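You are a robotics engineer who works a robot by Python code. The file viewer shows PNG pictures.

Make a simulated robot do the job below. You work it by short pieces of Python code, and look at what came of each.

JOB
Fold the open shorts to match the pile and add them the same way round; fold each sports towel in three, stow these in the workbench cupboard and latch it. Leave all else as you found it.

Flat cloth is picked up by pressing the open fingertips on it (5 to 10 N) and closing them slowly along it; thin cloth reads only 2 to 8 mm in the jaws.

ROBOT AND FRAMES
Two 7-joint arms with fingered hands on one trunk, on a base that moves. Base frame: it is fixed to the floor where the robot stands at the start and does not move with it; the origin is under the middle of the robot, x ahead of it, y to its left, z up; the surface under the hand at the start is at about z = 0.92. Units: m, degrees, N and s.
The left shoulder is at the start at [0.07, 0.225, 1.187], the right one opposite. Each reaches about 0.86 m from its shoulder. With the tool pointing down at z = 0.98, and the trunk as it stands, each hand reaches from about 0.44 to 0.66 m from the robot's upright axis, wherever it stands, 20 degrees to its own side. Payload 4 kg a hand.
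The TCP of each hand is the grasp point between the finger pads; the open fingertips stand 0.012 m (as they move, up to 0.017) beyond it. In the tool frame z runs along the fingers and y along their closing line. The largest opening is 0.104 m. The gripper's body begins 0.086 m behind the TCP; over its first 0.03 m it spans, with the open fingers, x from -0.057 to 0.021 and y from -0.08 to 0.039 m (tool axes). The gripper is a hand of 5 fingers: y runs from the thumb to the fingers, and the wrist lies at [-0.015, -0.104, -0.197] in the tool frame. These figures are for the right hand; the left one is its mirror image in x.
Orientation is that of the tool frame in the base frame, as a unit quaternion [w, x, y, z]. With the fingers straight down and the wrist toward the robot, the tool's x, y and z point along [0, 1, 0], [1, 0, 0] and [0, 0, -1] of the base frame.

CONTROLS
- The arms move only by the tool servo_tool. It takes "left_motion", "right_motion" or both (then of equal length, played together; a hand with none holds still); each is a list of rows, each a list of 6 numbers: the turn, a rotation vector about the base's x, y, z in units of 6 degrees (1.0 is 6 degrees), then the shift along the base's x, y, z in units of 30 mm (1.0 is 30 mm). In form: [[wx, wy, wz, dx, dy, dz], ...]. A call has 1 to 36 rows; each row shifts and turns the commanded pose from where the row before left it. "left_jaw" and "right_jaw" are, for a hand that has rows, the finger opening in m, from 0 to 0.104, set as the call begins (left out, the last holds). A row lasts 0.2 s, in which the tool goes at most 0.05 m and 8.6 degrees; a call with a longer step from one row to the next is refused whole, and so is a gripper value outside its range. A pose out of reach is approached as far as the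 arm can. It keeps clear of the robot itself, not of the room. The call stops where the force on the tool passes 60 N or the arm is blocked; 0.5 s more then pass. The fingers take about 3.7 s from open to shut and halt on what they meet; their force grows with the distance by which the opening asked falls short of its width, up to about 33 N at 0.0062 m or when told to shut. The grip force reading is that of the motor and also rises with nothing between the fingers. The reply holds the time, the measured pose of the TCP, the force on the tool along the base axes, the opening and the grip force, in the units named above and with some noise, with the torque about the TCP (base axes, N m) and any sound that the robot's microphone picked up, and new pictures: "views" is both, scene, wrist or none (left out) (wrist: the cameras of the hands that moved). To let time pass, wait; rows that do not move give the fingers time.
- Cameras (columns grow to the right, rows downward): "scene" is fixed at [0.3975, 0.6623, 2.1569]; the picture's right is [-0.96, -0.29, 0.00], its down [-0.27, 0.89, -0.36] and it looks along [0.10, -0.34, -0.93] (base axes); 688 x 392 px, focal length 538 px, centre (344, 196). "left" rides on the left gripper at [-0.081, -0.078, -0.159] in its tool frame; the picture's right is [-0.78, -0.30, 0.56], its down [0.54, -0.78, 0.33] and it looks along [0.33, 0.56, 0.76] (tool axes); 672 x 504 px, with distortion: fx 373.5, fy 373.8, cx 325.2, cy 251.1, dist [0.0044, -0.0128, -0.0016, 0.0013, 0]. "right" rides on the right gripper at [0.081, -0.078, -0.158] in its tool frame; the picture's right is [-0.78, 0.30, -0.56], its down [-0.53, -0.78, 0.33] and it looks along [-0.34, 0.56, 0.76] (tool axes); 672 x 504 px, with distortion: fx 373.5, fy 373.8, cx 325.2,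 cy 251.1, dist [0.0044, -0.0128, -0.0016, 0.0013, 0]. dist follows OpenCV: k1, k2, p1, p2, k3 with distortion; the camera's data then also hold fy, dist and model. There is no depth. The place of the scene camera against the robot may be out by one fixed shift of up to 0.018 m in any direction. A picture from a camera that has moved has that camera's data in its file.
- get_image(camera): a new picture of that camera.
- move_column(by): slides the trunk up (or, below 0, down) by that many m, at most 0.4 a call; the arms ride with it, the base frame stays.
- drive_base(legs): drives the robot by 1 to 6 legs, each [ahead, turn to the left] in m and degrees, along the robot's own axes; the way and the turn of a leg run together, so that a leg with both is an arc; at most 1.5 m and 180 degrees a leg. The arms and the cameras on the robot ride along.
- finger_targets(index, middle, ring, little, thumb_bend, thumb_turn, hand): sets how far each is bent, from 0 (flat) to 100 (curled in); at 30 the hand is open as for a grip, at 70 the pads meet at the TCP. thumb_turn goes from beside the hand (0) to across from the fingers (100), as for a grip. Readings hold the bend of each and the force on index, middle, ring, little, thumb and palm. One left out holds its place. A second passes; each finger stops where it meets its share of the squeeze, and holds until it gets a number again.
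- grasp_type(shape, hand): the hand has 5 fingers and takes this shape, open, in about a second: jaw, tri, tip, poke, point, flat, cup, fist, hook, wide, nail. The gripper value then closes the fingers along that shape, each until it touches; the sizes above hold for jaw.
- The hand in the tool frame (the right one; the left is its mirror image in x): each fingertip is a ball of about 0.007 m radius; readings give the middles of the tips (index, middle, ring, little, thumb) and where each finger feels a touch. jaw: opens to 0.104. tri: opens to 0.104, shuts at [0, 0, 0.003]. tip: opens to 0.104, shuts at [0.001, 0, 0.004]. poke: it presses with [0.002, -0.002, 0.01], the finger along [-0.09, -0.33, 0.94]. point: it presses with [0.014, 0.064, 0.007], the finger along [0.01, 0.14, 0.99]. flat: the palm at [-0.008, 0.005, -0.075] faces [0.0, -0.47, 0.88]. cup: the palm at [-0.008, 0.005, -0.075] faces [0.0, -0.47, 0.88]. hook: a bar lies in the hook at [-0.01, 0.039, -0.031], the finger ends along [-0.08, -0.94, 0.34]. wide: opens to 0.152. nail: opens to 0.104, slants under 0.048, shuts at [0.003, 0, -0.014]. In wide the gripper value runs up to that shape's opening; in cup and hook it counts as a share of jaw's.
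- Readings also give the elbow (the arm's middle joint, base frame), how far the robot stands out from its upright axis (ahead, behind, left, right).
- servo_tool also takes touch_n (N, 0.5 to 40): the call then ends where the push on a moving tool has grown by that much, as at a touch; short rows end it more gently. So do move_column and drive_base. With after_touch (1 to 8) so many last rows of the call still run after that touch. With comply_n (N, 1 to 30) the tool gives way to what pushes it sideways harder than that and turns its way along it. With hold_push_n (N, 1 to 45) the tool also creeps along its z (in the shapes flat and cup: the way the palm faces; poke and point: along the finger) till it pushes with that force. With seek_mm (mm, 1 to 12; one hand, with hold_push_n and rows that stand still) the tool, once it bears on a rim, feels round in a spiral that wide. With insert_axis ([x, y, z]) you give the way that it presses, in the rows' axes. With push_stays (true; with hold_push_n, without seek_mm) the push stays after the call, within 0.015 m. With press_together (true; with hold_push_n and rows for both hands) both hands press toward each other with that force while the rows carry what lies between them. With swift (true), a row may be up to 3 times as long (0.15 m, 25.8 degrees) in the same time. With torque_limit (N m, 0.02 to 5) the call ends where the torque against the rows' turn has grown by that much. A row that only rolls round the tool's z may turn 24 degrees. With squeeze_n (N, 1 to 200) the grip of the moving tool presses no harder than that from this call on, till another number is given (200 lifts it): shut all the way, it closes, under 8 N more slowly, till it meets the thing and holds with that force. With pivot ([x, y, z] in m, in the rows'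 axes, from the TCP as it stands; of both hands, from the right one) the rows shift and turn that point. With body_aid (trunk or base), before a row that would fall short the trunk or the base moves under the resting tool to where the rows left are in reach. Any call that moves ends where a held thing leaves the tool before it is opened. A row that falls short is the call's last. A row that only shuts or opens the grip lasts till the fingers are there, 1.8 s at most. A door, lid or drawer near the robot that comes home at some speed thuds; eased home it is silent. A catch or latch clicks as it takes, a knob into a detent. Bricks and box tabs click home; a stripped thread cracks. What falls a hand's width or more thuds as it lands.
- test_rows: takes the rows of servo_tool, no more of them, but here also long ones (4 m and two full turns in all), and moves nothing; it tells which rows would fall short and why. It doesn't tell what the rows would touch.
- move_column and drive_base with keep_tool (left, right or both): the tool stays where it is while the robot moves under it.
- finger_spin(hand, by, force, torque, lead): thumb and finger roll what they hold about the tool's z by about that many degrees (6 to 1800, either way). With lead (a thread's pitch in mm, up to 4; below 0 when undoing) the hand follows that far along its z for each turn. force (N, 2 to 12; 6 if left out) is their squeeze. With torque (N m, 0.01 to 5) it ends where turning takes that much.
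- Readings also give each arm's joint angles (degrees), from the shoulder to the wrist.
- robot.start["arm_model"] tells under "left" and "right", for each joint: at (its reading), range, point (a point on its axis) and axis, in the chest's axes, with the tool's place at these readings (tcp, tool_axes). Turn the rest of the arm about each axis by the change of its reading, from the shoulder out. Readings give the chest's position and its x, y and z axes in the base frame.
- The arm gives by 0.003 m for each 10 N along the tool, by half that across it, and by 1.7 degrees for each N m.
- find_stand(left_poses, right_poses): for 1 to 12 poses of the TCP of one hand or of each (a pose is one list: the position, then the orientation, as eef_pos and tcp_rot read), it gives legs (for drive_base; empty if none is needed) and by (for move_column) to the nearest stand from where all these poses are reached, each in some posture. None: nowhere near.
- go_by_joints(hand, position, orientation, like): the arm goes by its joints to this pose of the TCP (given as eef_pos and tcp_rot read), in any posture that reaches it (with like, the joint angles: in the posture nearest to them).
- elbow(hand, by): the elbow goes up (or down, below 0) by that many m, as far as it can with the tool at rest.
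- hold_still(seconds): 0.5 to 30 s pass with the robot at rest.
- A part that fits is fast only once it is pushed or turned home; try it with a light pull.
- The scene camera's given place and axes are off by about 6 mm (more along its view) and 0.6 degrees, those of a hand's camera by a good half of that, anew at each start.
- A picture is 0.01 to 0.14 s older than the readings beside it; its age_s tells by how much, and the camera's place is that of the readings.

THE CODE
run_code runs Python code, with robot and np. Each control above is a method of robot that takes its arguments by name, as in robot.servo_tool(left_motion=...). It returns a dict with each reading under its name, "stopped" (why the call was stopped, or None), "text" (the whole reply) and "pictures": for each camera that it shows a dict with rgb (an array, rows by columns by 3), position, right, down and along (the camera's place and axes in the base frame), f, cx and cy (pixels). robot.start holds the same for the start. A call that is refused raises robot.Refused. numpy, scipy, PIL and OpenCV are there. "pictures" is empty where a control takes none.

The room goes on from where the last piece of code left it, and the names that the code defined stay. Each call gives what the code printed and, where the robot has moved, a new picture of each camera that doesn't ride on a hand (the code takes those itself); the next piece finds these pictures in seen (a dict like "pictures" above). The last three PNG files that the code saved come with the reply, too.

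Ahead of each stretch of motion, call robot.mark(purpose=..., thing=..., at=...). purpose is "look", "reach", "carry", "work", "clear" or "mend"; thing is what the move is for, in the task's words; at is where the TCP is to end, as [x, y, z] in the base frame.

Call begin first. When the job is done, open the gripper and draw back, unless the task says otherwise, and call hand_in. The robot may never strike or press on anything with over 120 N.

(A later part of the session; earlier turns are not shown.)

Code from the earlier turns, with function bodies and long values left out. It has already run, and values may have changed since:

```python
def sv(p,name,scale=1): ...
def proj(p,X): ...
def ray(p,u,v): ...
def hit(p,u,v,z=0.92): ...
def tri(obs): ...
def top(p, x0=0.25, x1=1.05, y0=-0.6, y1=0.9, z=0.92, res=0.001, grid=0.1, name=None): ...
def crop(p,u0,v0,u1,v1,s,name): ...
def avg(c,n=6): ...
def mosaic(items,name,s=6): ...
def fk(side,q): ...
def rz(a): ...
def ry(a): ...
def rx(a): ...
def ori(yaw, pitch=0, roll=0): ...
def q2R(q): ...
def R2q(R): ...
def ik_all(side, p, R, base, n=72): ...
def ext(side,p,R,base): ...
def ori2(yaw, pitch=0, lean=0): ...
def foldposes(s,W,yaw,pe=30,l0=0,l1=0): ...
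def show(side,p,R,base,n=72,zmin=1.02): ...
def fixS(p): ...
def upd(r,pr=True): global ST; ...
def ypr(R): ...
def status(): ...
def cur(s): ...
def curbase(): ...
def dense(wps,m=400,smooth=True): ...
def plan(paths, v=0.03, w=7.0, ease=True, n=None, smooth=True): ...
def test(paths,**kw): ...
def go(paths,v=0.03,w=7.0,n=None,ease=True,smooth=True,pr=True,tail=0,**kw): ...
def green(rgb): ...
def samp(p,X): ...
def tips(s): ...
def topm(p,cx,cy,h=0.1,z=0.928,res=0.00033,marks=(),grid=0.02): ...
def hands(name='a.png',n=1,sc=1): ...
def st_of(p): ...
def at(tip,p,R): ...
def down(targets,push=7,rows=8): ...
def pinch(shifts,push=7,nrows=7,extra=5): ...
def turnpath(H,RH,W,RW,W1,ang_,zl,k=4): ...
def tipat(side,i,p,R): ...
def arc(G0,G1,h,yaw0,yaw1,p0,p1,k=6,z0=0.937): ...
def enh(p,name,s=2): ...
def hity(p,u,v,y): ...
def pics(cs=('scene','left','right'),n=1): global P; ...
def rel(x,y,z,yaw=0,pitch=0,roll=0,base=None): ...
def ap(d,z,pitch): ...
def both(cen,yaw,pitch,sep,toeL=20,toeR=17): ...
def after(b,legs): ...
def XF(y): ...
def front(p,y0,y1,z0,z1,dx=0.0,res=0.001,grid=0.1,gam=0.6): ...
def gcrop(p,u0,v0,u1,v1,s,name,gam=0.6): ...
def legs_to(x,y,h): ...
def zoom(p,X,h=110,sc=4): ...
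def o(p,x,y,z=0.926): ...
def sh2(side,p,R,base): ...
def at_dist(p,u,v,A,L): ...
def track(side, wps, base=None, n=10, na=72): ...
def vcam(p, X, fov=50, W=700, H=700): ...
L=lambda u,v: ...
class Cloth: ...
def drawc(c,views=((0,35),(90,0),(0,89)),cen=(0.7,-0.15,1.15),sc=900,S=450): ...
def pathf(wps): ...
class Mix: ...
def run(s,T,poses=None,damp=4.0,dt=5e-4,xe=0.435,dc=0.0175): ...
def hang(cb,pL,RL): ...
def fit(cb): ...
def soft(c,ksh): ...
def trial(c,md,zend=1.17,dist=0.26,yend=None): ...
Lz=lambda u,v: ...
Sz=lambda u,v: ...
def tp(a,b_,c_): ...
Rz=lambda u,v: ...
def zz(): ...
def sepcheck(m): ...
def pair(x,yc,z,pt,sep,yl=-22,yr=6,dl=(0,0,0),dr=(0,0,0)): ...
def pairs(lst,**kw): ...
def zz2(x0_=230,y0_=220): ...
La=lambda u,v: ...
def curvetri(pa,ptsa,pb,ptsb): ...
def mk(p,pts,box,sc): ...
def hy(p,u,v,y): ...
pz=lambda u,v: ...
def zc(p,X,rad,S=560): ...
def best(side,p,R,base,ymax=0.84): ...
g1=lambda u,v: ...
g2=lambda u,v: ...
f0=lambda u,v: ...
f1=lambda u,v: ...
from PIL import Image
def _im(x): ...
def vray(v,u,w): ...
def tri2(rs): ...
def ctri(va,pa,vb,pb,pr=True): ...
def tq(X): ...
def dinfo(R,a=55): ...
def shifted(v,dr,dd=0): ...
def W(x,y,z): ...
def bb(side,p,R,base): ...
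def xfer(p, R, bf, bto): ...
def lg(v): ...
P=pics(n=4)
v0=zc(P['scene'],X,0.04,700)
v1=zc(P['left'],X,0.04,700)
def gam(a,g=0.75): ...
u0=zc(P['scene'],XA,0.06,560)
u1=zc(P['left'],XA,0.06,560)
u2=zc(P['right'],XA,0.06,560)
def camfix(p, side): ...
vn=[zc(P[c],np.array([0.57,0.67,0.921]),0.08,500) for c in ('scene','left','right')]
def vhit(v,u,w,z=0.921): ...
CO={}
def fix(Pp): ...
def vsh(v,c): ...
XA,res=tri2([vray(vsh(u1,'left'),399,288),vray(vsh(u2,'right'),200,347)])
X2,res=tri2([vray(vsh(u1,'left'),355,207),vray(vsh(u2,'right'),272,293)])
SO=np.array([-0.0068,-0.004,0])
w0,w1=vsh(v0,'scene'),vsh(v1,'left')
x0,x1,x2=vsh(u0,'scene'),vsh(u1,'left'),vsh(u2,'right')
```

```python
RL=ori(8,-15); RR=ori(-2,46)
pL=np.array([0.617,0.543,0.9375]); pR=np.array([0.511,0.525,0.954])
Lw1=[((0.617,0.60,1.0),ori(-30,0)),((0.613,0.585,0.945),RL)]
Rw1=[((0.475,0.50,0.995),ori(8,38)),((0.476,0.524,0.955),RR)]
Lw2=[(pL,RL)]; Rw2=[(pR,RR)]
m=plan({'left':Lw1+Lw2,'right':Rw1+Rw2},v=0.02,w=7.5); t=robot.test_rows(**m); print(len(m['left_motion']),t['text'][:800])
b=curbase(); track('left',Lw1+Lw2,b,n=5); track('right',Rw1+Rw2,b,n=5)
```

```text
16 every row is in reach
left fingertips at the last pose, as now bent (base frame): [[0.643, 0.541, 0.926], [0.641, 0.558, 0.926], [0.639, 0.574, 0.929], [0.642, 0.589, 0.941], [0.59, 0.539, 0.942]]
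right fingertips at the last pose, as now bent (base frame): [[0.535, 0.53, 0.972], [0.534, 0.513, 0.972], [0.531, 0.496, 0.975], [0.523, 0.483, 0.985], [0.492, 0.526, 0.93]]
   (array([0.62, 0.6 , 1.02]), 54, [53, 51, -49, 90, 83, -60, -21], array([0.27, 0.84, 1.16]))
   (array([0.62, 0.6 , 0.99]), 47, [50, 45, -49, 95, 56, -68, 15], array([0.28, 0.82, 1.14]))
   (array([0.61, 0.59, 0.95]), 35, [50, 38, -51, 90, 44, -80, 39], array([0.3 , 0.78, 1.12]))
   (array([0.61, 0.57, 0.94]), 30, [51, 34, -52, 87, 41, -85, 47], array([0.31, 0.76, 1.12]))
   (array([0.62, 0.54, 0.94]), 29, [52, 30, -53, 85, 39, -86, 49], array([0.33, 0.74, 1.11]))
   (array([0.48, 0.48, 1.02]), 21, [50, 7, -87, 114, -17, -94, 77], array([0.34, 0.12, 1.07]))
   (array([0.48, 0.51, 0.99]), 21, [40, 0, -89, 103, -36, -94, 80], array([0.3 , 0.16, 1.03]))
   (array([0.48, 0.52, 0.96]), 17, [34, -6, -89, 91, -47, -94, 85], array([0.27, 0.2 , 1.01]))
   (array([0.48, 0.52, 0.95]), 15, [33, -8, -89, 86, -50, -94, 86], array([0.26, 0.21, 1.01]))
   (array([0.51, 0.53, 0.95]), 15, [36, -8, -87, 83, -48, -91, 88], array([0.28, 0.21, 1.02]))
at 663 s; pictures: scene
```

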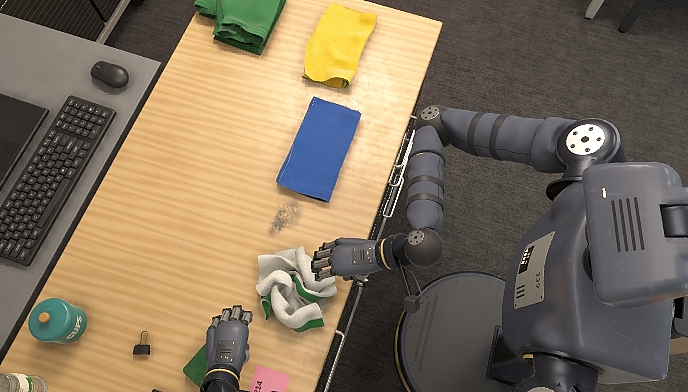

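```python
Q=fix(P)
print([hit(Q['left'],u,v,0.952).round(3) for u,v in [(318,418),(380,445),(282,503)]])
Lw1=[((0.617,0.585,1.0),ori(-28,0)),((0.613,0.572,0.949),RL)]
robot.mark(purpose='reach',thing='corners of the white sports towel',at=list(pL))
r=go({'left':Lw1,'right':Rw1},v=0.018,w=7.5,tail=1,left_jaw=0.023,right_jaw=0.04)
P=pics(n=2); Q=fix(P)
hands('a.png')
vs=[zc(Q['left'],np.array([0.615,0.55,0.94]),0.05,600),zc(Q['right'],np.array([0.49,0.525,0.945]),0.05,600)]
Image.fromarray(np.hstack([gam(v['rgb']) for v in vs])).save('b.png')
```

```text
[array([0.705, 0.626, 0.952]), array([0.65 , 0.647, 0.952]), array([0.731, 0.681, 0.952])]
t 666.7 stopped: None base [0.0156, 0.3686, 0.0] chest z 1.2823
  left [0.6127, 0.5722, 0.9487] z=[-0.26 -0.04 -0.97] y=[ 0.96  0.13 -0.26] F [-0.7, 0.5, 2.2] open 0.0221 gf 0.0 ff [0.0, 0.0, 0.0, 0.0, 0.0, 0.0] q [57, 36, -61, 88, 46, -83, 51] elb [0.323, 0.778, 1.14]
  right [0.4762, 0.5242, 0.9551] z=[ 0.72 -0.03 -0.7 ] y=[ 0.7  -0.02  0.72] F [2.3, -1.3, 1.8] open 0.0389 gf 0.1 ff [0.0, 0.0, 0.1, 0.1, 0.1, 0.0] q [37, -7, -94, 88, -46, -99, 89] elb [0.285, 0.207, 1.023]
at 667 s; pictures: scene, a.png, b.png
```

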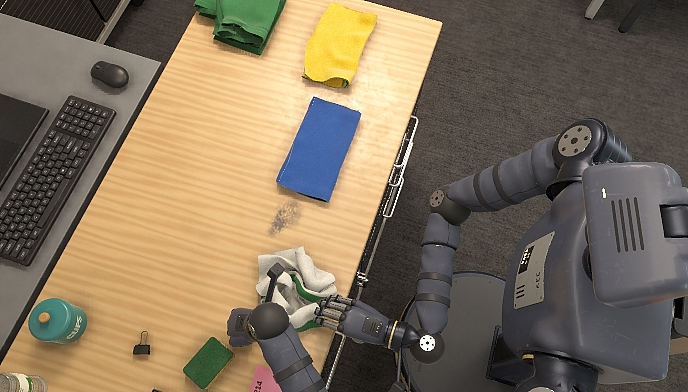

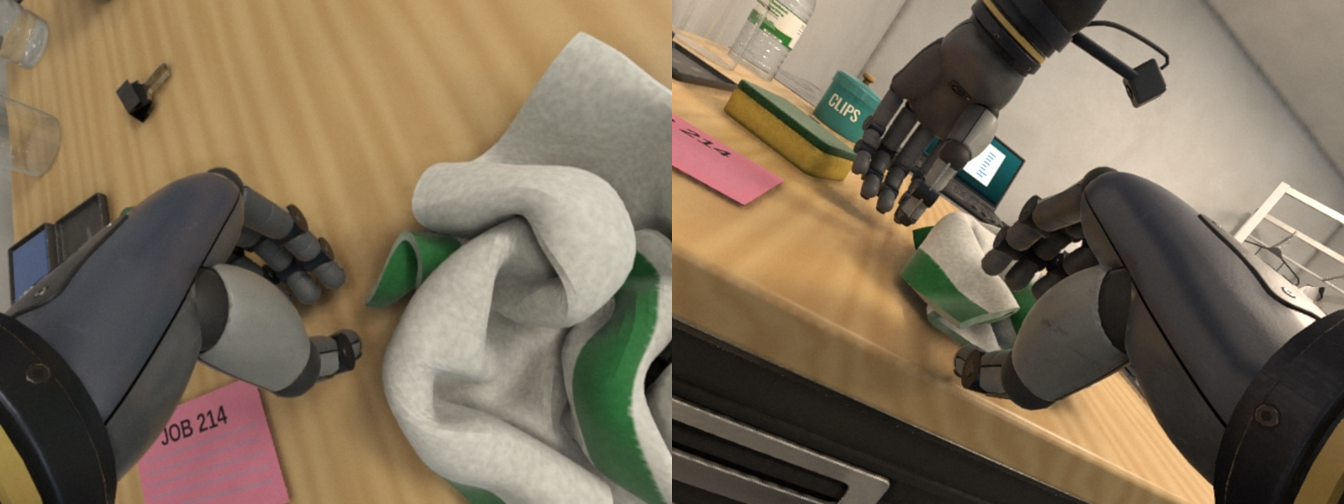

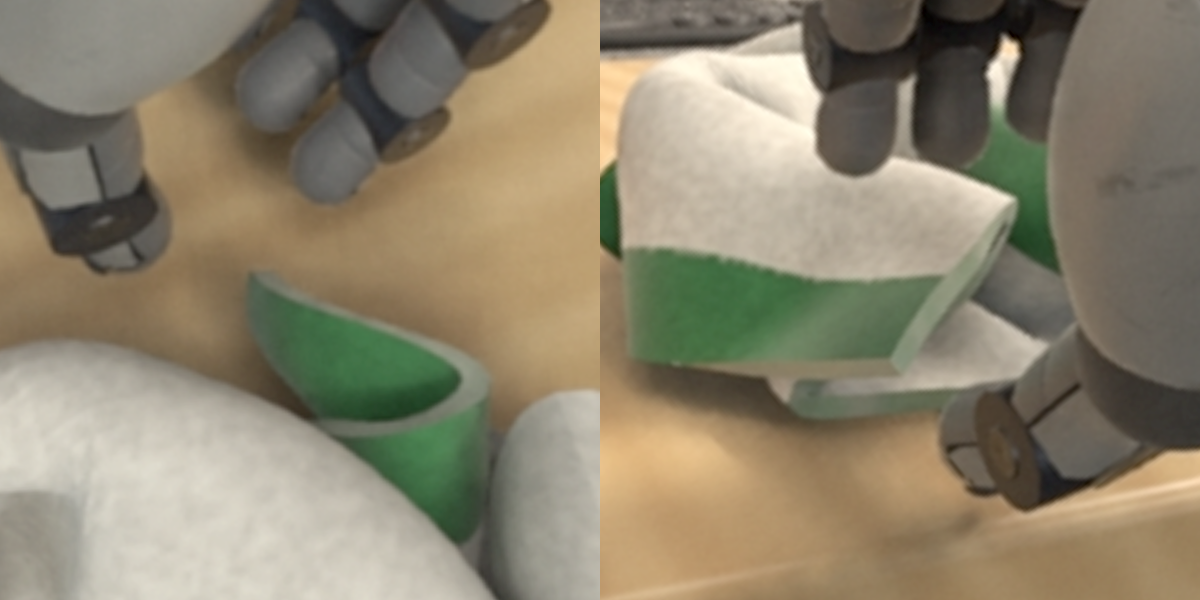

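```python
vb=vs[0]
print(tri2([vray(vb,256,274),vray(w1,385,455)]))
ctri(vb,[(290,295),(330,315),(400,340),(460,366)],w1,[(385,455),(408,400),(425,330),(428,220),(428,120),(445,75),(490,62)])
ctri(vb,[(252,325),(285,375),(320,415)],w1,[(400,470),(460,485),(490,420),(520,360),(555,310)])
print(tri2([vray(vs[1],900,366),vray(x1,399,288)]) if False else tri2([vray(vs[1],300,366),vray(x1,399,288)]))
print(np.array(tips('right'))[4],np.array(tips('left'))[[0,1,4]])
```

```text
(array([0.61097441, 0.55738013, 0.94093215]), [0.0006168799981148846, 0.0006168799981149953])
(290, 295) [408. 400.] [0.6136 0.5508 0.9422] 0.0
(330, 315) [425. 315.] [0.617  0.5433 0.9471] 0.0
(400, 340) [428. 209.] [0.624  0.5336 0.9508] 0.0
(460, 366) [428. 137.] [0.63   0.5256 0.9517] 0.0
(252, 325) [452. 483.] [0.6067 0.5517 0.9336] 0.0
(285, 375) [530. 345.] [0.6064 0.5382 0.9449] 0.0
(320, 415) [546. 323.] [0.609  0.5311 0.9396] 0.0
(array([0.48113544, 0.52931746, 0.93664052]), [0.00034420142738269107, 0.0003442014273826863])
[0.4584 0.5245 0.933 ] [[0.631  0.5679 0.9398]
 [0.6284 0.5858 0.9397]
 [0.5937 0.5686 0.9501]]
at 667 s; pictures: none, as the robot has not moved
```

```python
pL=np.array([0.616,0.543,0.9375])
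r=go({'left':[(pL,RL)],'right':[(pR,RR)]},n=6,tail=1)
P=pics(n=2); Q=fix(P)
vs=[zc(Q['left'],np.array([0.615,0.545,0.94]),0.05,600),zc(Q['right'],np.array([0.50,0.525,0.945]),0.05,600)]
Image.fromarray(np.hstack([gam(v['rgb']) for v in vs])).save('b.png')
```

```text
t 668.7 stopped: None base [0.0156, 0.3686, 0.0] chest z 1.2826
  left [0.6171, 0.5422, 0.9379] z=[-0.26 -0.04 -0.97] y=[ 0.96  0.13 -0.26] F [-0.8, 1.6, 1.3] open 0.0221 gf 0.0 ff [0.0, 0.0, 0.0, 0.1, 0.1, 0.1] q [57, 32, -62, 86, 44, -83, 53] elb [0.334, 0.756, 1.132]
  right [0.5114, 0.5242, 0.9537] z=[ 0.72 -0.03 -0.7 ] y=[ 0.7  -0.02  0.72] F [0.7, -1.2, 1.2] open 0.0389 gf 0.1 ff [0.0, 0.0, 0.1, 0.0, 0.1, 0.1] q [36, -7, -88, 84, -47, -92, 88] elb [0.283, 0.206, 1.021]
at 669 s; pictures: scene, b.png
```

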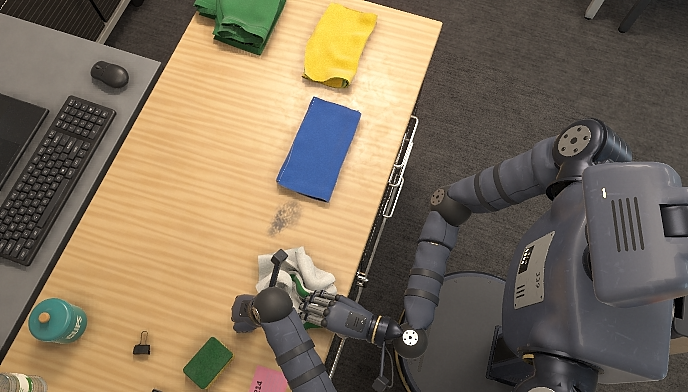

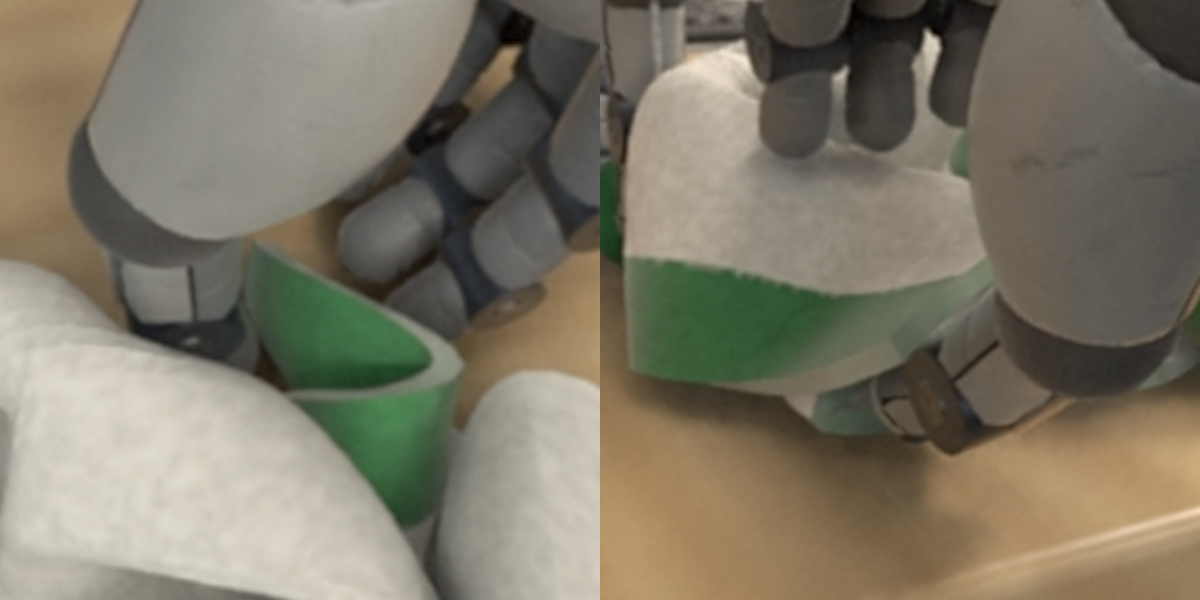

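```python
r=go({'left':[(pL+[-0.002,-0.001,0],RL)],'right':[(pR+[-0.001,0,0.001],RR)]},n=8,tail=2,left_jaw=0.0,right_jaw=0.0)
P=pics(n=2); Q=fix(P)
vs=[zc(Q['left'],np.array([0.615,0.545,0.94]),0.05,600),zc(Q['right'],np.array([0.505,0.525,0.95]),0.05,600)]
Image.fromarray(np.hstack([gam(v['rgb']) for v in vs])).save('b.png')
```

```text
t 672.7 stopped: None base [0.0156, 0.3686, 0.0] chest z 1.2826
  left [0.6137, 0.5425, 0.9375] z=[-0.26 -0.04 -0.97] y=[ 0.96  0.13 -0.26] F [0.4, 1.1, 2.0] open 0.0 gf 32.8 ff [0.0, 0.0, 0.0, 0.1, 0.0, 0.0] q [56, 32, -62, 87, 44, -83, 54] elb [0.332, 0.758, 1.131]
  right [0.5093, 0.5253, 0.9554] z=[ 0.72 -0.02 -0.69] y=[ 0.69 -0.02  0.72] F [1.4, -1.3, 1.1] open 0.0 gf 32.8 ff [0.1, 0.0, 0.1, 0.0, 0.0, 0.0] q [36, -7, -89, 84, -47, -92, 88] elb [0.282, 0.207, 1.021]
at 673 s; pictures: scene, b.png
```

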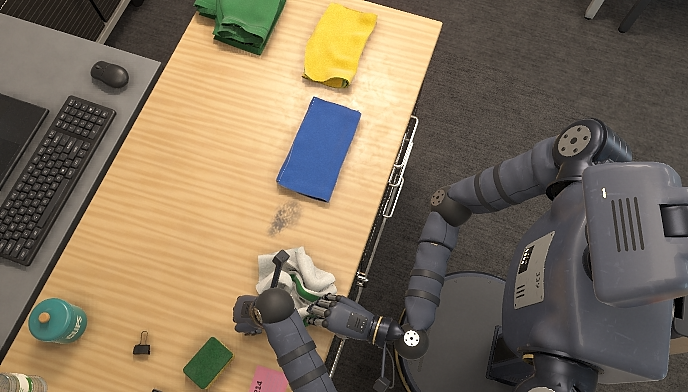

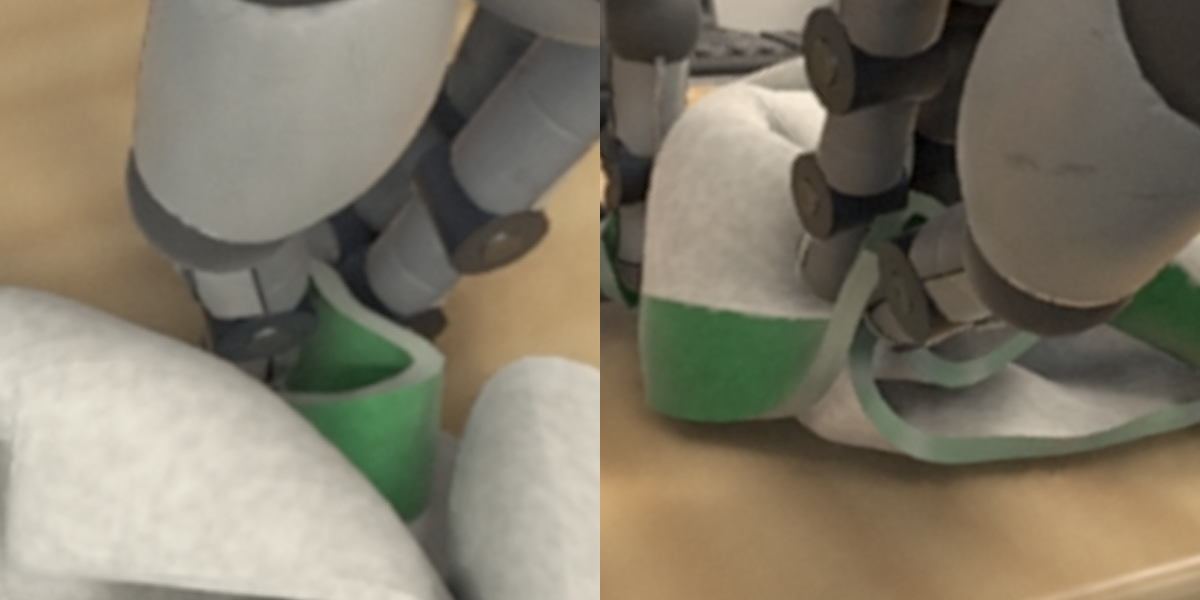

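```python
Lw1=[((0.612,0.548,1.0),ori(0,-8)),((0.59,0.545,1.09),ori(-12,0))]
Rw1=[((0.505,0.50,1.01),ori(2,38,5)),((0.505,0.41,1.09),ori(8,24,18))]
m=plan({'left':Lw1,'right':Rw1},v=0.018,w=6); t=robot.test_rows(**m); print(len(m['left_motion']),t['text'][:200]); sepcheck(m)
if 'every row' in t['text']:
    robot.mark(purpose='carry',thing='white sports towel',at=[0.44,0.42,1.385])
    r=go({'left':Lw1,'right':Rw1},v=0.018,w=6)
    P=pics(n=2); Q=fix(P)
    hands('a.png')
    vs=[zc(Q['left'],cur('right')[0],0.08,600),zc(Q['right'],cur('right')[0],0.06,600)]
    Image.fromarray(np.hstack([gam(v['rgb']) for v in vs])).save('b.png')
```

```text
13 every row is in reach
left fingertips at the last pose, as now bent (base frame): [[0.595, 0.537, 1.084], [0.593, 0.554, 1.087], [0.596, 0.573, 1.09], [0.601, 0.586, 1.102], [0.582, 0.546, 1.086]]
rig
[0.108 0.11  0.113 0.116 0.118 0.121 0.125 0.13  0.136 0.143 0.15  0.157
 0.16 ]
t 675.9 stopped: None base [0.0156, 0.3686, 0.0] chest z 1.2817
  left [0.59, 0.5446, 1.0899] z=[ 0.    0.01 -1.  ] y=[ 0.98 -0.21 -0.  ] F [-1.5, 2.3, 0.0] open 0.0 gf 32.6 ff [0.1, 0.0, 0.0, 0.0, 0.1, 0.0] q [64, 44, -56, 109, 52, -83, 42] elb [0.315, 0.814, 1.184]
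  right [0.5055, 0.4092, 1.0895] z=[ 0.36  0.34 -0.87] y=[ 0.92 -0.    0.39] F [1.1, -1.1, 1.0] open 0.0 gf 33.0 ff [0.0, 0.0, 0.0, 0.1, 0.1, 0.0] q [43, 18, -60, 128, 0, -90, 73] elb [0.315, 0.063, 1.055]
at 680 s; pictures: scene, a.png, b.png
```

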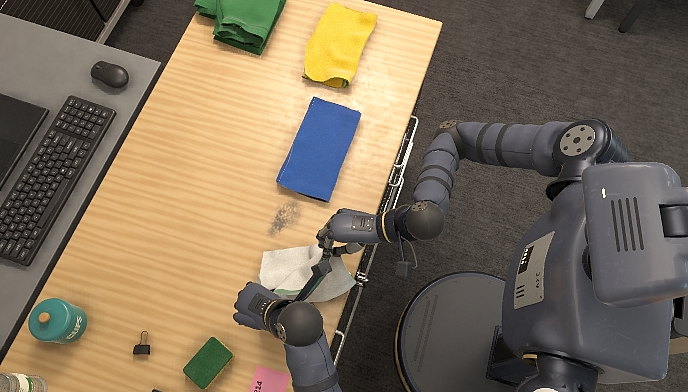

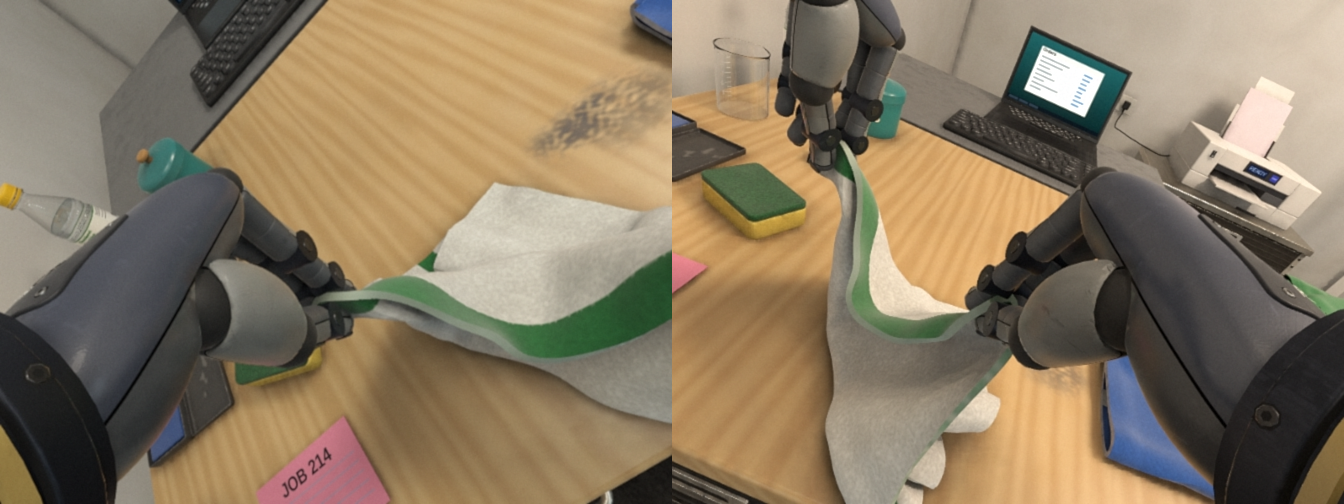

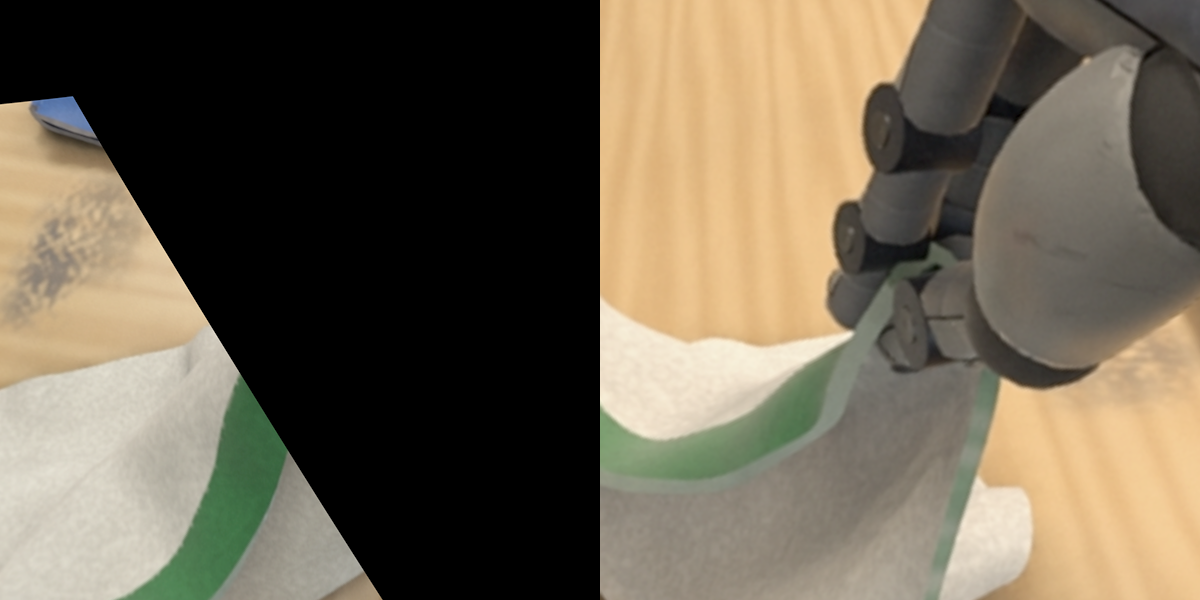

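```python
def pair2(x,yc,z,pt,sep,yl=-14,yr=14,rl=0,rr=0):
    (pl,_),(pr,_)=pair(x,0.0,z,pt,sep)
    d=np.array([0,yc,0])
    return (pl+d,ori(-2.3+yl,pt,rl)),(pr+d,ori(-2.3+yr,pt,rr))
def pairs2(lst,**k):
    q=[pair2(*a,**k) for a in lst]; return {'left':[a[0] for a in q],'right':[a[1] for a in q]}
yc=0.412; S=0.212; kw=dict(yl=-14,yr=10,rr=22)
hg=pair2(0.44,yc,1.385,10,S,**kw); print(hg[0][0],hg[1][0])
Lw1=[((0.545,0.537,1.22),ori(-15,6)),hg[0]]; Rw1=[((0.495,0.345,1.22),ori(8,16,22)),hg[1]]
m=plan({'left':Lw1,'right':Rw1},v=0.025,w=6); t=robot.test_rows(**m); print(len(m['left_motion']),t['text'][:200]); sepcheck(m)
b=curbase(); track('left',Lw1,b,n=4); track('right',Rw1,b,n=4)
if 'every row' in t['text']:
    r=go({'left':Lw1,'right':Rw1},v=0.025,w=6,tail=1)
    hands('a.png')
```

```text
[0.44425397 0.52431461 1.385     ] [0.43574603 0.31248539 1.385     ]
16 every row is in reach
left fingertips at the last pose, as now bent (base frame): [[0.449, 0.516, 1.381], [0.448, 0.534, 1.382], [0.452, 0.552, 1.385], [0.456, 0.566, 1.397], [0.439, 0.527, 1.381]]
ri
[0.163 0.169 0.177 0.184 0.19  0.195 0.198 0.201 0.204 0.207 0.209 0.21
 0.211 0.212 0.212 0.212]
   (array([0.57, 0.54, 1.15]), 27, [69, 46, -52, 113, 56, -88, 42], array([0.32, 0.82, 1.21]))
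   (array([0.55, 0.54, 1.22]), 23, [78, 47, -50, 118, 63, -92, 45], array([0.32, 0.83, 1.24]))
   (array([0.5 , 0.53, 1.3 ]), 21, [95, 50, -56, 120, 76, -94, 50], array([0.31, 0.83, 1.31]))
   (array([0.44, 0.52, 1.38]), 23, [124, 52, -70, 118, 93, -92, 54], array([0.26, 0.84, 1.41]))
   (array([0.5 , 0.37, 1.15]), 12, [48, 18, -47, 132, 16, -98, 67], array([0.33, 0.06, 1.08]))
   (array([0.5 , 0.35, 1.22]), 11, [61, 22, -41, 132, 37, -104, 72], array([0.36, 0.03, 1.14]))
   (array([0.47, 0.33, 1.3 ]), 16, [87, 34, -49, 128, 63, -98, 84], array([ 0.37, -0.03,  1.28]))
   (array([0.44, 0.31, 1.38]), 22, [111, 40, -57, 121, 86, -93, 86], array([ 0.33, -0.05,  1.39]))
t 683.7 stopped: None base [0.0156, 0.3686, 0.0] chest z 1.282
  left [0.4446, 0.525, 1.3846] z=[ 0.16 -0.05 -0.99] y=[ 0.95 -0.27  0.17] F [-1.3, 1.0, -1.8] open 0.0 gf 33.5 ff [0.1, 0.1, 0.0, 0.0, 0.0, 0.1] q [111, 47, -54, 118, 88, -102, 55] elb [0.304, 0.827, 1.378]
  right [0.4363, 0.3128, 1.3852] z=[ 0.12  0.39 -0.91] y=[0.98 0.07 0.16] F [-0.8, -0.3, 1.4] open 0.0 gf 32.3 ff [0.1, 0.0, 0.1, 0.1, 0.0, 0.1] q [102, 34, -44, 121, 80, -104, 85] elb [0.364, -0.024, 1.353]
at 686 s; pictures: scene, a.png
```

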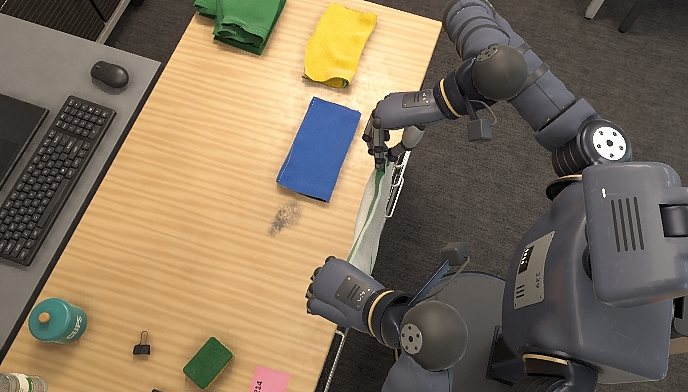

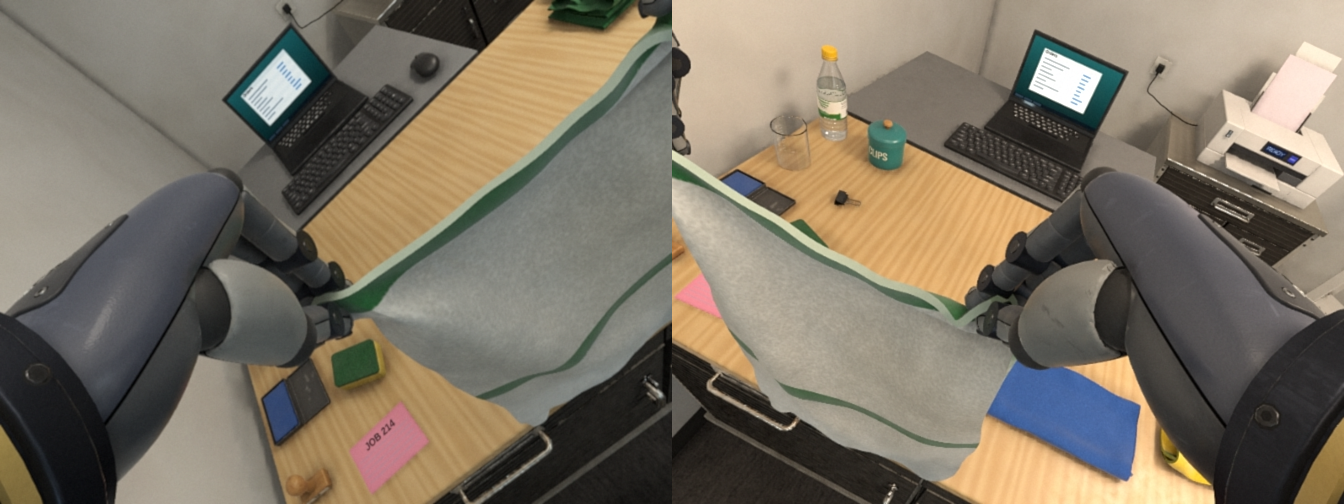

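```python
S=0.218; kw=dict(yl=-14,yr=10,rr=36)
lay=[(0.415,yc,1.35,10,S),(0.408,yc,1.303,10,S),(0.478,yc,1.291,10,S),(0.568,yc,1.255,10,S),(0.655,yc,1.175,10,S)]
pp=pairs2(lay,**kw)
m=plan(pp,v=0.02); t=robot.test_rows(**m); print(len(m['left_motion']),t['text'][:300])
track('left',pp['left'],b,n=5); track('right',pp['right'],b,n=5)
if 'every row' in t['text']:
    robot.mark(purpose='work',thing='white sports towel (lay flat)',at=[0.655,yc,1.175])
    r=go(pp,v=0.02,tail=1)
    P=pics(n=2); Q=fix(P)
    hands('a.png')
    Image.fromarray(topm(Q['scene'],0.55,0.42,h=0.19,z=0.924,res=0.00045)).save('b.png')
```

```text
22 every row is in reach
left fingertips at the last pose, as now bent (base frame): [[0.664, 0.509, 1.172], [0.663, 0.527, 1.173], [0.667, 0.546, 1.175], [0.671, 0.56, 1.188], [0.654, 0.521, 1.171]]
right fingertips at the last pose, as now bent (base frame): [[0.653, 0.309, 1.176], [0.656, 0.294, 1.1
   (array([0.42, 0.53, 1.35]), 17, [114, 54, -60, 127, 91, -96, 59], array([0.27, 0.85, 1.38]))
   (array([0.41, 0.53, 1.3 ]), 9, [106, 57, -58, 135, 87, -94, 62], array([0.27, 0.86, 1.35]))
   (array([0.48, 0.53, 1.29]), 18, [100, 54, -61, 126, 78, -90, 55], array([0.29, 0.85, 1.33]))
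   (array([0.57, 0.52, 1.26]), 32, [92, 48, -65, 112, 68, -82, 46], array([0.32, 0.83, 1.3 ]))
   (array([0.66, 0.52, 1.18]), 45, [83, 42, -68, 97, 58, -70, 38], array([0.34, 0.8 , 1.26]))
   (array([0.41, 0.31, 1.35]), 11, [95, 46, -45, 133, 82, -88, 96], array([ 0.32, -0.08,  1.32]))
   (array([0.4 , 0.31, 1.3 ]), 3, [86, 47, -44, 141, 76, -87, 98], array([ 0.32, -0.09,  1.28]))
   (array([0.47, 0.31, 1.29]), 13, [81, 46, -47, 131, 70, -81, 87], array([ 0.32, -0.09,  1.26]))
   (array([0.56, 0.3 , 1.26]), 28, [76, 43, -51, 116, 64, -71, 75], array([ 0.33, -0.07,  1.23]))
   (array([0.65, 0.3 , 1.18]), 45, [69, 39, -55, 99, 60, -58, 62], array([ 0.34, -0.05,  1.19]))
t 691.0 stopped: None base [0.0156, 0.3686, 0.0] chest z 1.283
  left [0.6587, 0.5188, 1.1753] z=[ 0.17 -0.05 -0.98] y=[ 0.94 -0.28  0.18] F [-0.4, 1.7, 0.7] open 0.0 gf 33.5 ff [0.0, 0.0, 0.0, 0.0, 0.0, 0.0] q [83, 42, -68, 99, 58, -70, 39] elb [0.3429, 0.803, 1.258]
  right [0.6504, 0.3013, 1.1749] z=[ 0.09  0.6  -0.8 ] y=[0.99 0.03 0.14] F [0.6, -1.3, 1.7] open 0.0 gf 32.9 ff [0.1, 0.0, 0.0, 0.0, 0.1, 0.0] q [67, 38, -53, 100, 59, -60, 62] elb [0.341, -0.046, 1.188]
at 691 s; pictures: scene, a.png, b.png
```

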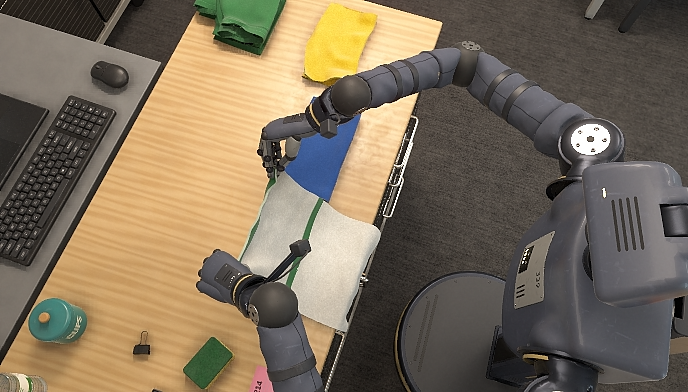

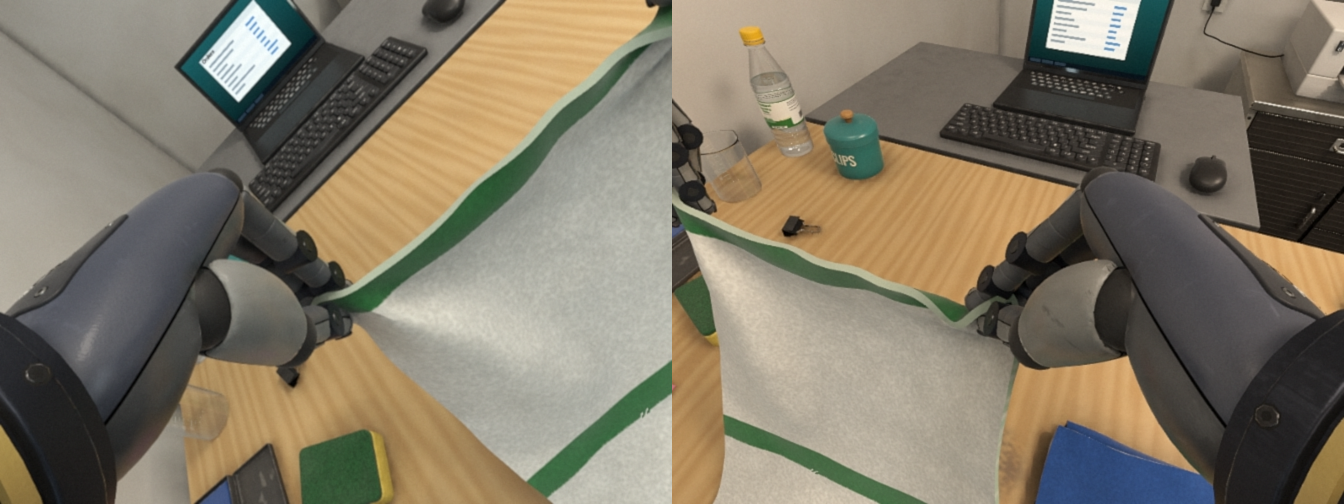

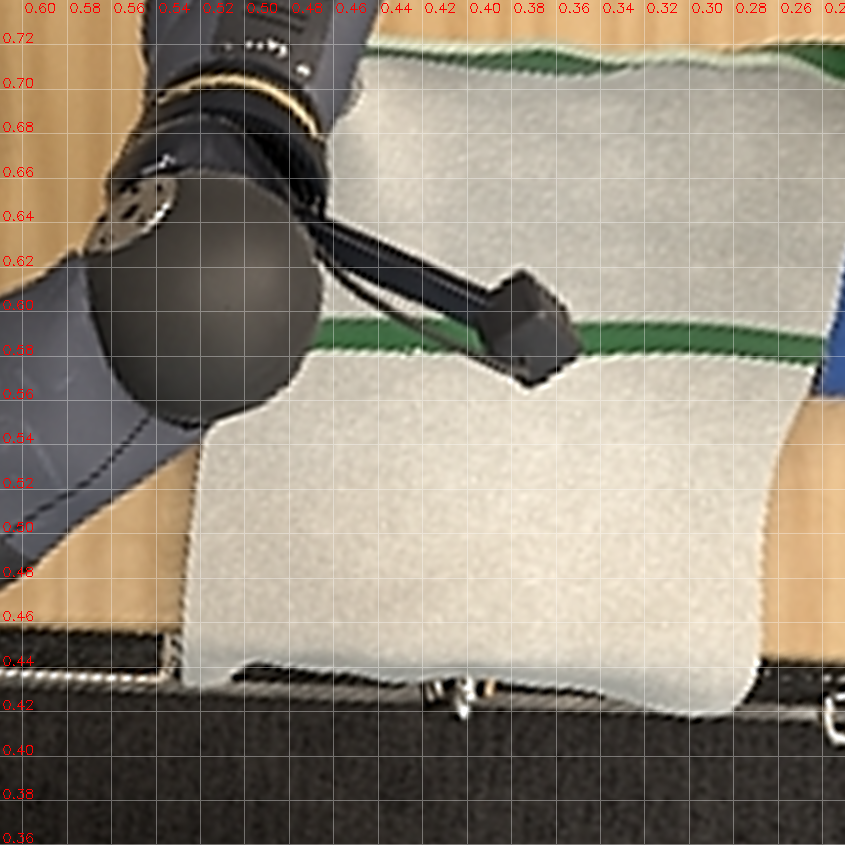

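```python
yc=0.408; S=0.226
rest=[(0.706,yc,1.11,10,S),(0.756,yc,1.043,10,S)]
robot.mark(purpose='work',thing='white sports towel (first fold)',at=[0.598,yc,0.952])
r=go(pairs2(rest,**kw),v=0.02)
P=pics(n=2); Q=fix(P)
hands('a.png')
Image.fromarray(topm(Q['scene'],0.58,0.42,h=0.2,z=0.924,res=0.00045)).save('b.png')
```

```text
t 693.6 stopped: None base [0.0156, 0.3686, 0.0] chest z 1.2819
  left [0.761, 0.5149, 1.043] z=[ 0.16 -0.05 -0.99] y=[ 0.95 -0.27  0.17] F [-1.6, -0.4, -0.2] open 0.0 gf 33.0 ff [0.0, 0.0, 0.0, 0.1, 0.0, 0.1] q [74, 29, -73, 69, 54, -50, 28] elb [0.375, 0.74, 1.206]
  right [0.7514, 0.2889, 1.043] z=[ 0.1  0.6 -0.8] y=[0.99 0.03 0.14] F [-0.6, 1.7, 1.8] open 0.0 gf 33.2 ff [0.0, 0.2, 0.0, 0.0, 0.1, 0.0] q [61, 27, -55, 69, 65, -41, 37] elb [0.358, 0.01, 1.145]
at 697 s; pictures: scene, a.png, b.png
```

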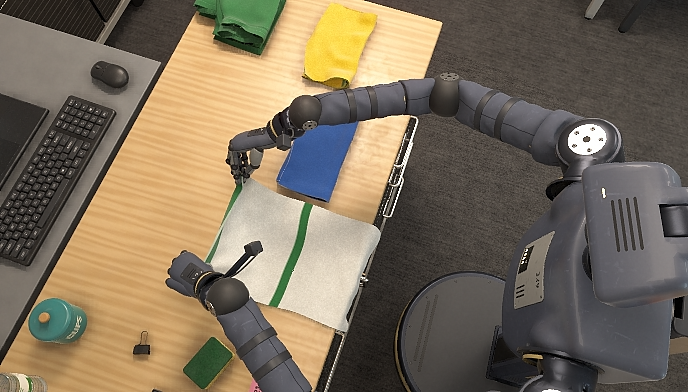

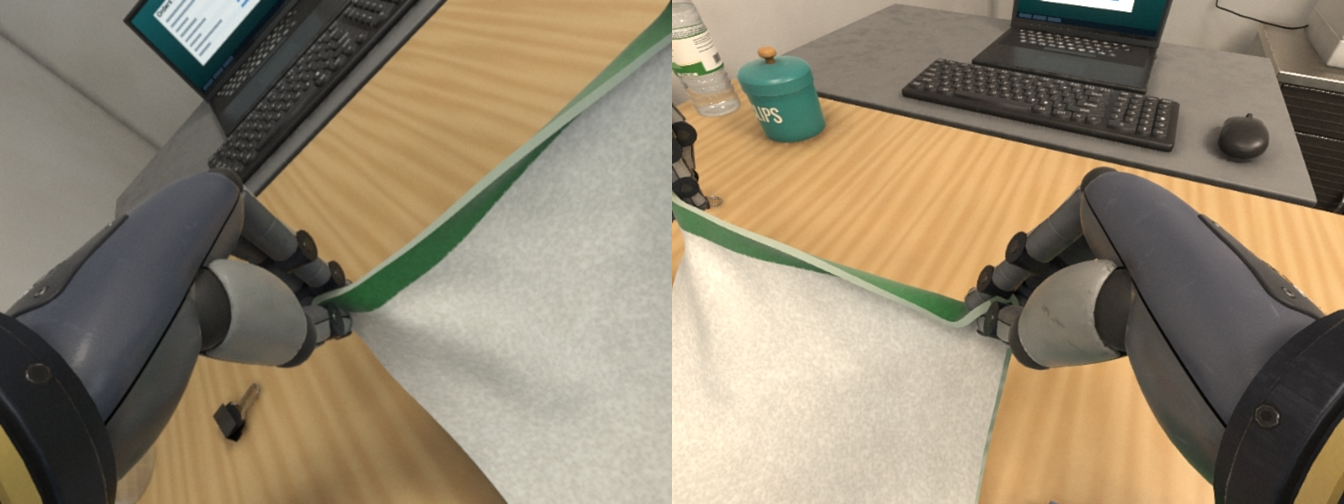

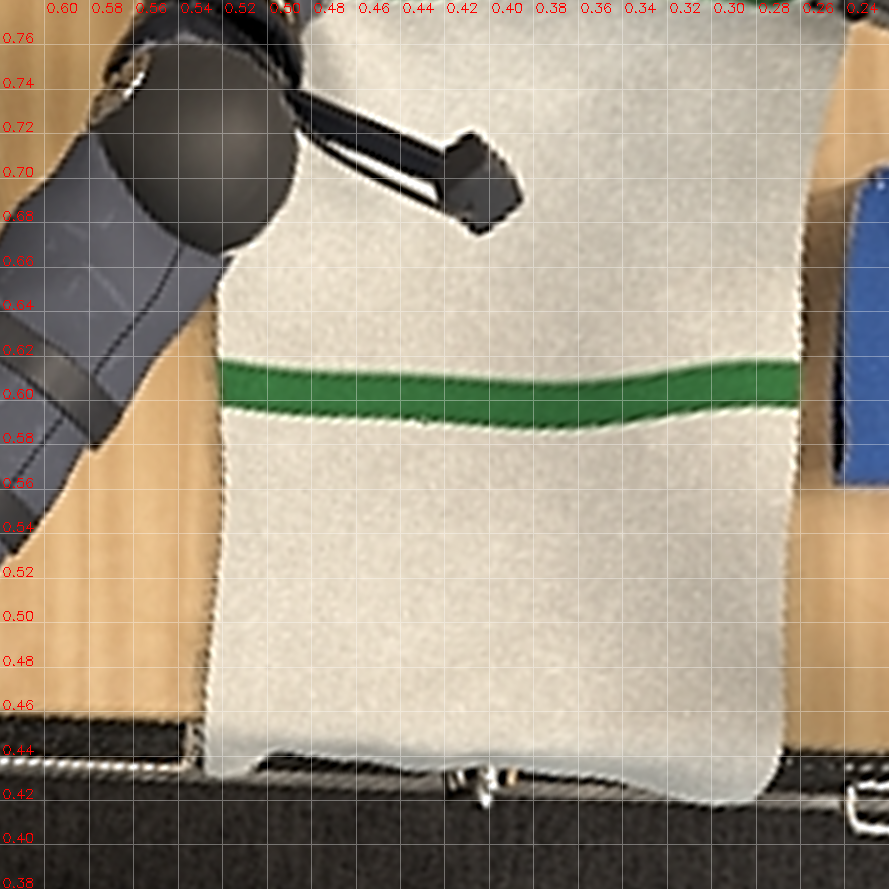

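```python
r=go(pairs2([(0.776,yc,1.043,10,S)],**kw),n=4,tail=1)
P=pics(('scene',),n=2); Q=fix(P)
Image.fromarray(topm(Q['scene'],0.58,0.42,h=0.2,z=0.924,res=0.00045)).save('b.png')
```

```text
t 698.1 stopped: None base [0.0156, 0.3686, 0.0] chest z 1.2819
  left [0.7807, 0.5144, 1.0426] z=[ 0.16 -0.05 -0.99] y=[ 0.95 -0.27  0.17] F [-2.8, 0.3, -0.6] open 0.0 gf 33.3 ff [0.1, 0.1, 0.0, 0.0, 0.0, 0.0] q [75, 26, -72, 62, 56, -49, 23] elb [0.384, 0.722, 1.208]
  right [0.7718, 0.2883, 1.0431] z=[ 0.1  0.6 -0.8] y=[0.99 0.03 0.14] F [-0.3, 0.9, 1.3] open 0.0 gf 33.4 ff [0.0, 0.1, 0.1, 0.0, 0.1, 0.0] q [63, 24, -56, 61, 69, -40, 31] elb [0.369, 0.025, 1.154]
at 700 s; pictures: scene, b.png
```

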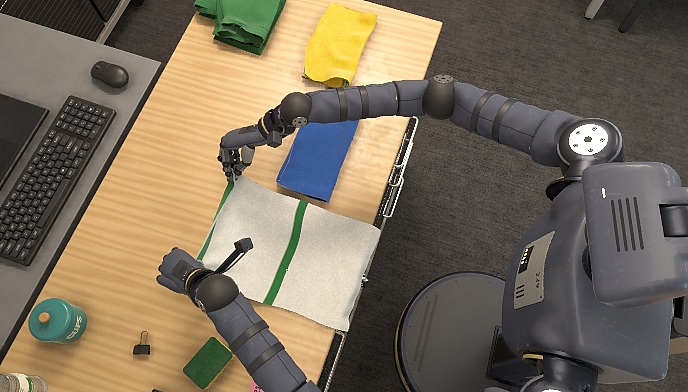

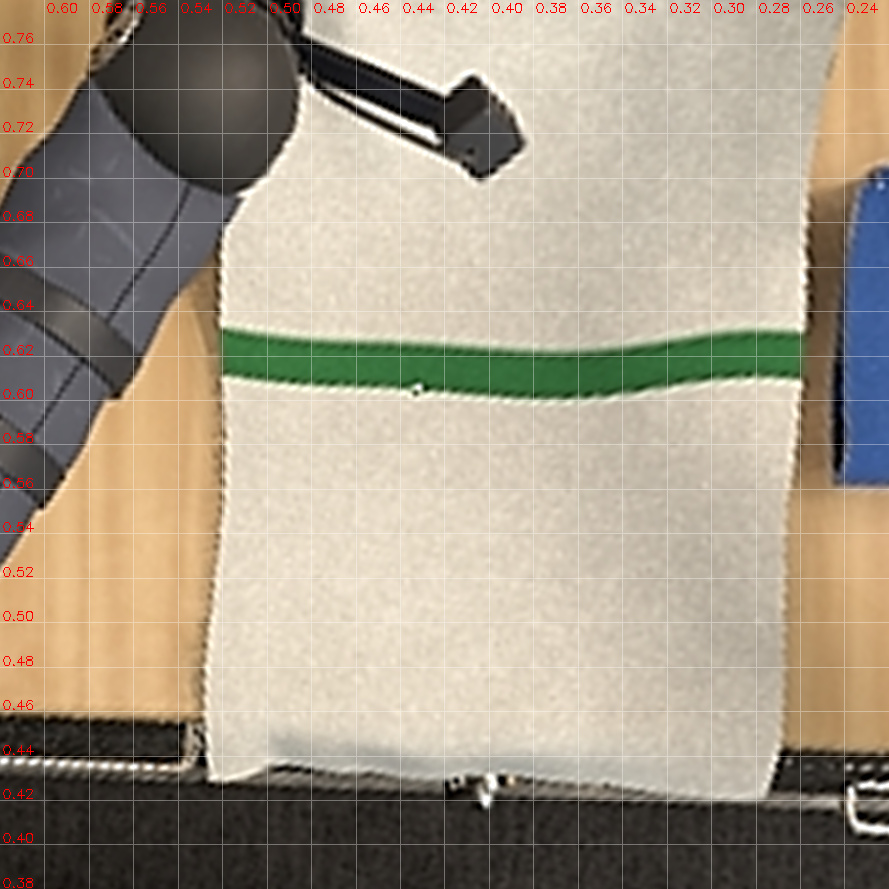

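```python
q=[pair2(0.735,yc,1.04,16,S,yr=12,rr=33),pair2(0.66,yc,1.012,26,S,yr=16,rr=26),pair2(0.613,yc,0.978,34,S,yr=20,rr=19),pair2(0.594,yc,0.956,38,S,yr=22,rr=15)]
pp={'left':[a[0] for a in q],'right':[a[1] for a in q]}
m=plan(pp,v=0.02); t=robot.test_rows(**m); print(len(m['left_motion']),t['text'][:600])
if 'every row' in t['text']:
    r=go(pp,v=0.02,tail=1)
    P=pics(n=2); Q=fix(P)
    hands('a.png')
    Image.fromarray(topm(Q['scene'],0.58,0.42,h=0.2,z=0.93,res=0.00045)).save('b.png')
```

```text
13 every row is in reach
left fingertips at the last pose, as now bent (base frame): [[0.604, 0.511, 0.957], [0.603, 0.529, 0.955], [0.606, 0.548, 0.957], [0.604, 0.563, 0.967], [0.595, 0.522, 0.951]]
right fingertips at the last pose, as now bent (base frame): [[0.59, 0.303, 0.956], [0.599, 0.286, 0.952], [0.598, 0.27, 0.947], [0.597, 0.252, 0.955], [0.588, 0.293, 0.951]]
t 704.9 stopped: None base [0.0156, 0.3686, 0.0] chest z 1.2829
  left [0.5979, 0.5203, 0.9568] z=[ 0.59 -0.17 -0.79] y=[ 0.76 -0.22  0.62] F [0.2, -1.1, -2.7] open 0.0 gf 32.6 ff [0.0, 0.1, 0.1, 0.0, 0.1, 0.0] q [30, 48, -59, 111, -22, -38, 78] elb [0.211, 0.83, 1.085]
  right [0.5891, 0.2954, 0.956] z=[ 0.51  0.4  -0.76] y=[0.8  0.11 0.59] F [0.7, 0.3, 3.1] open 0.0 gf 33.4 ff [0.0, 0.1, 0.0, 0.0, 0.2, 0.0] q [20, 35, -46, 109, -12, -32, 68] elb [0.196, -0.033, 1.026]
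at 705 s; pictures: scene, a.png, b.png
```

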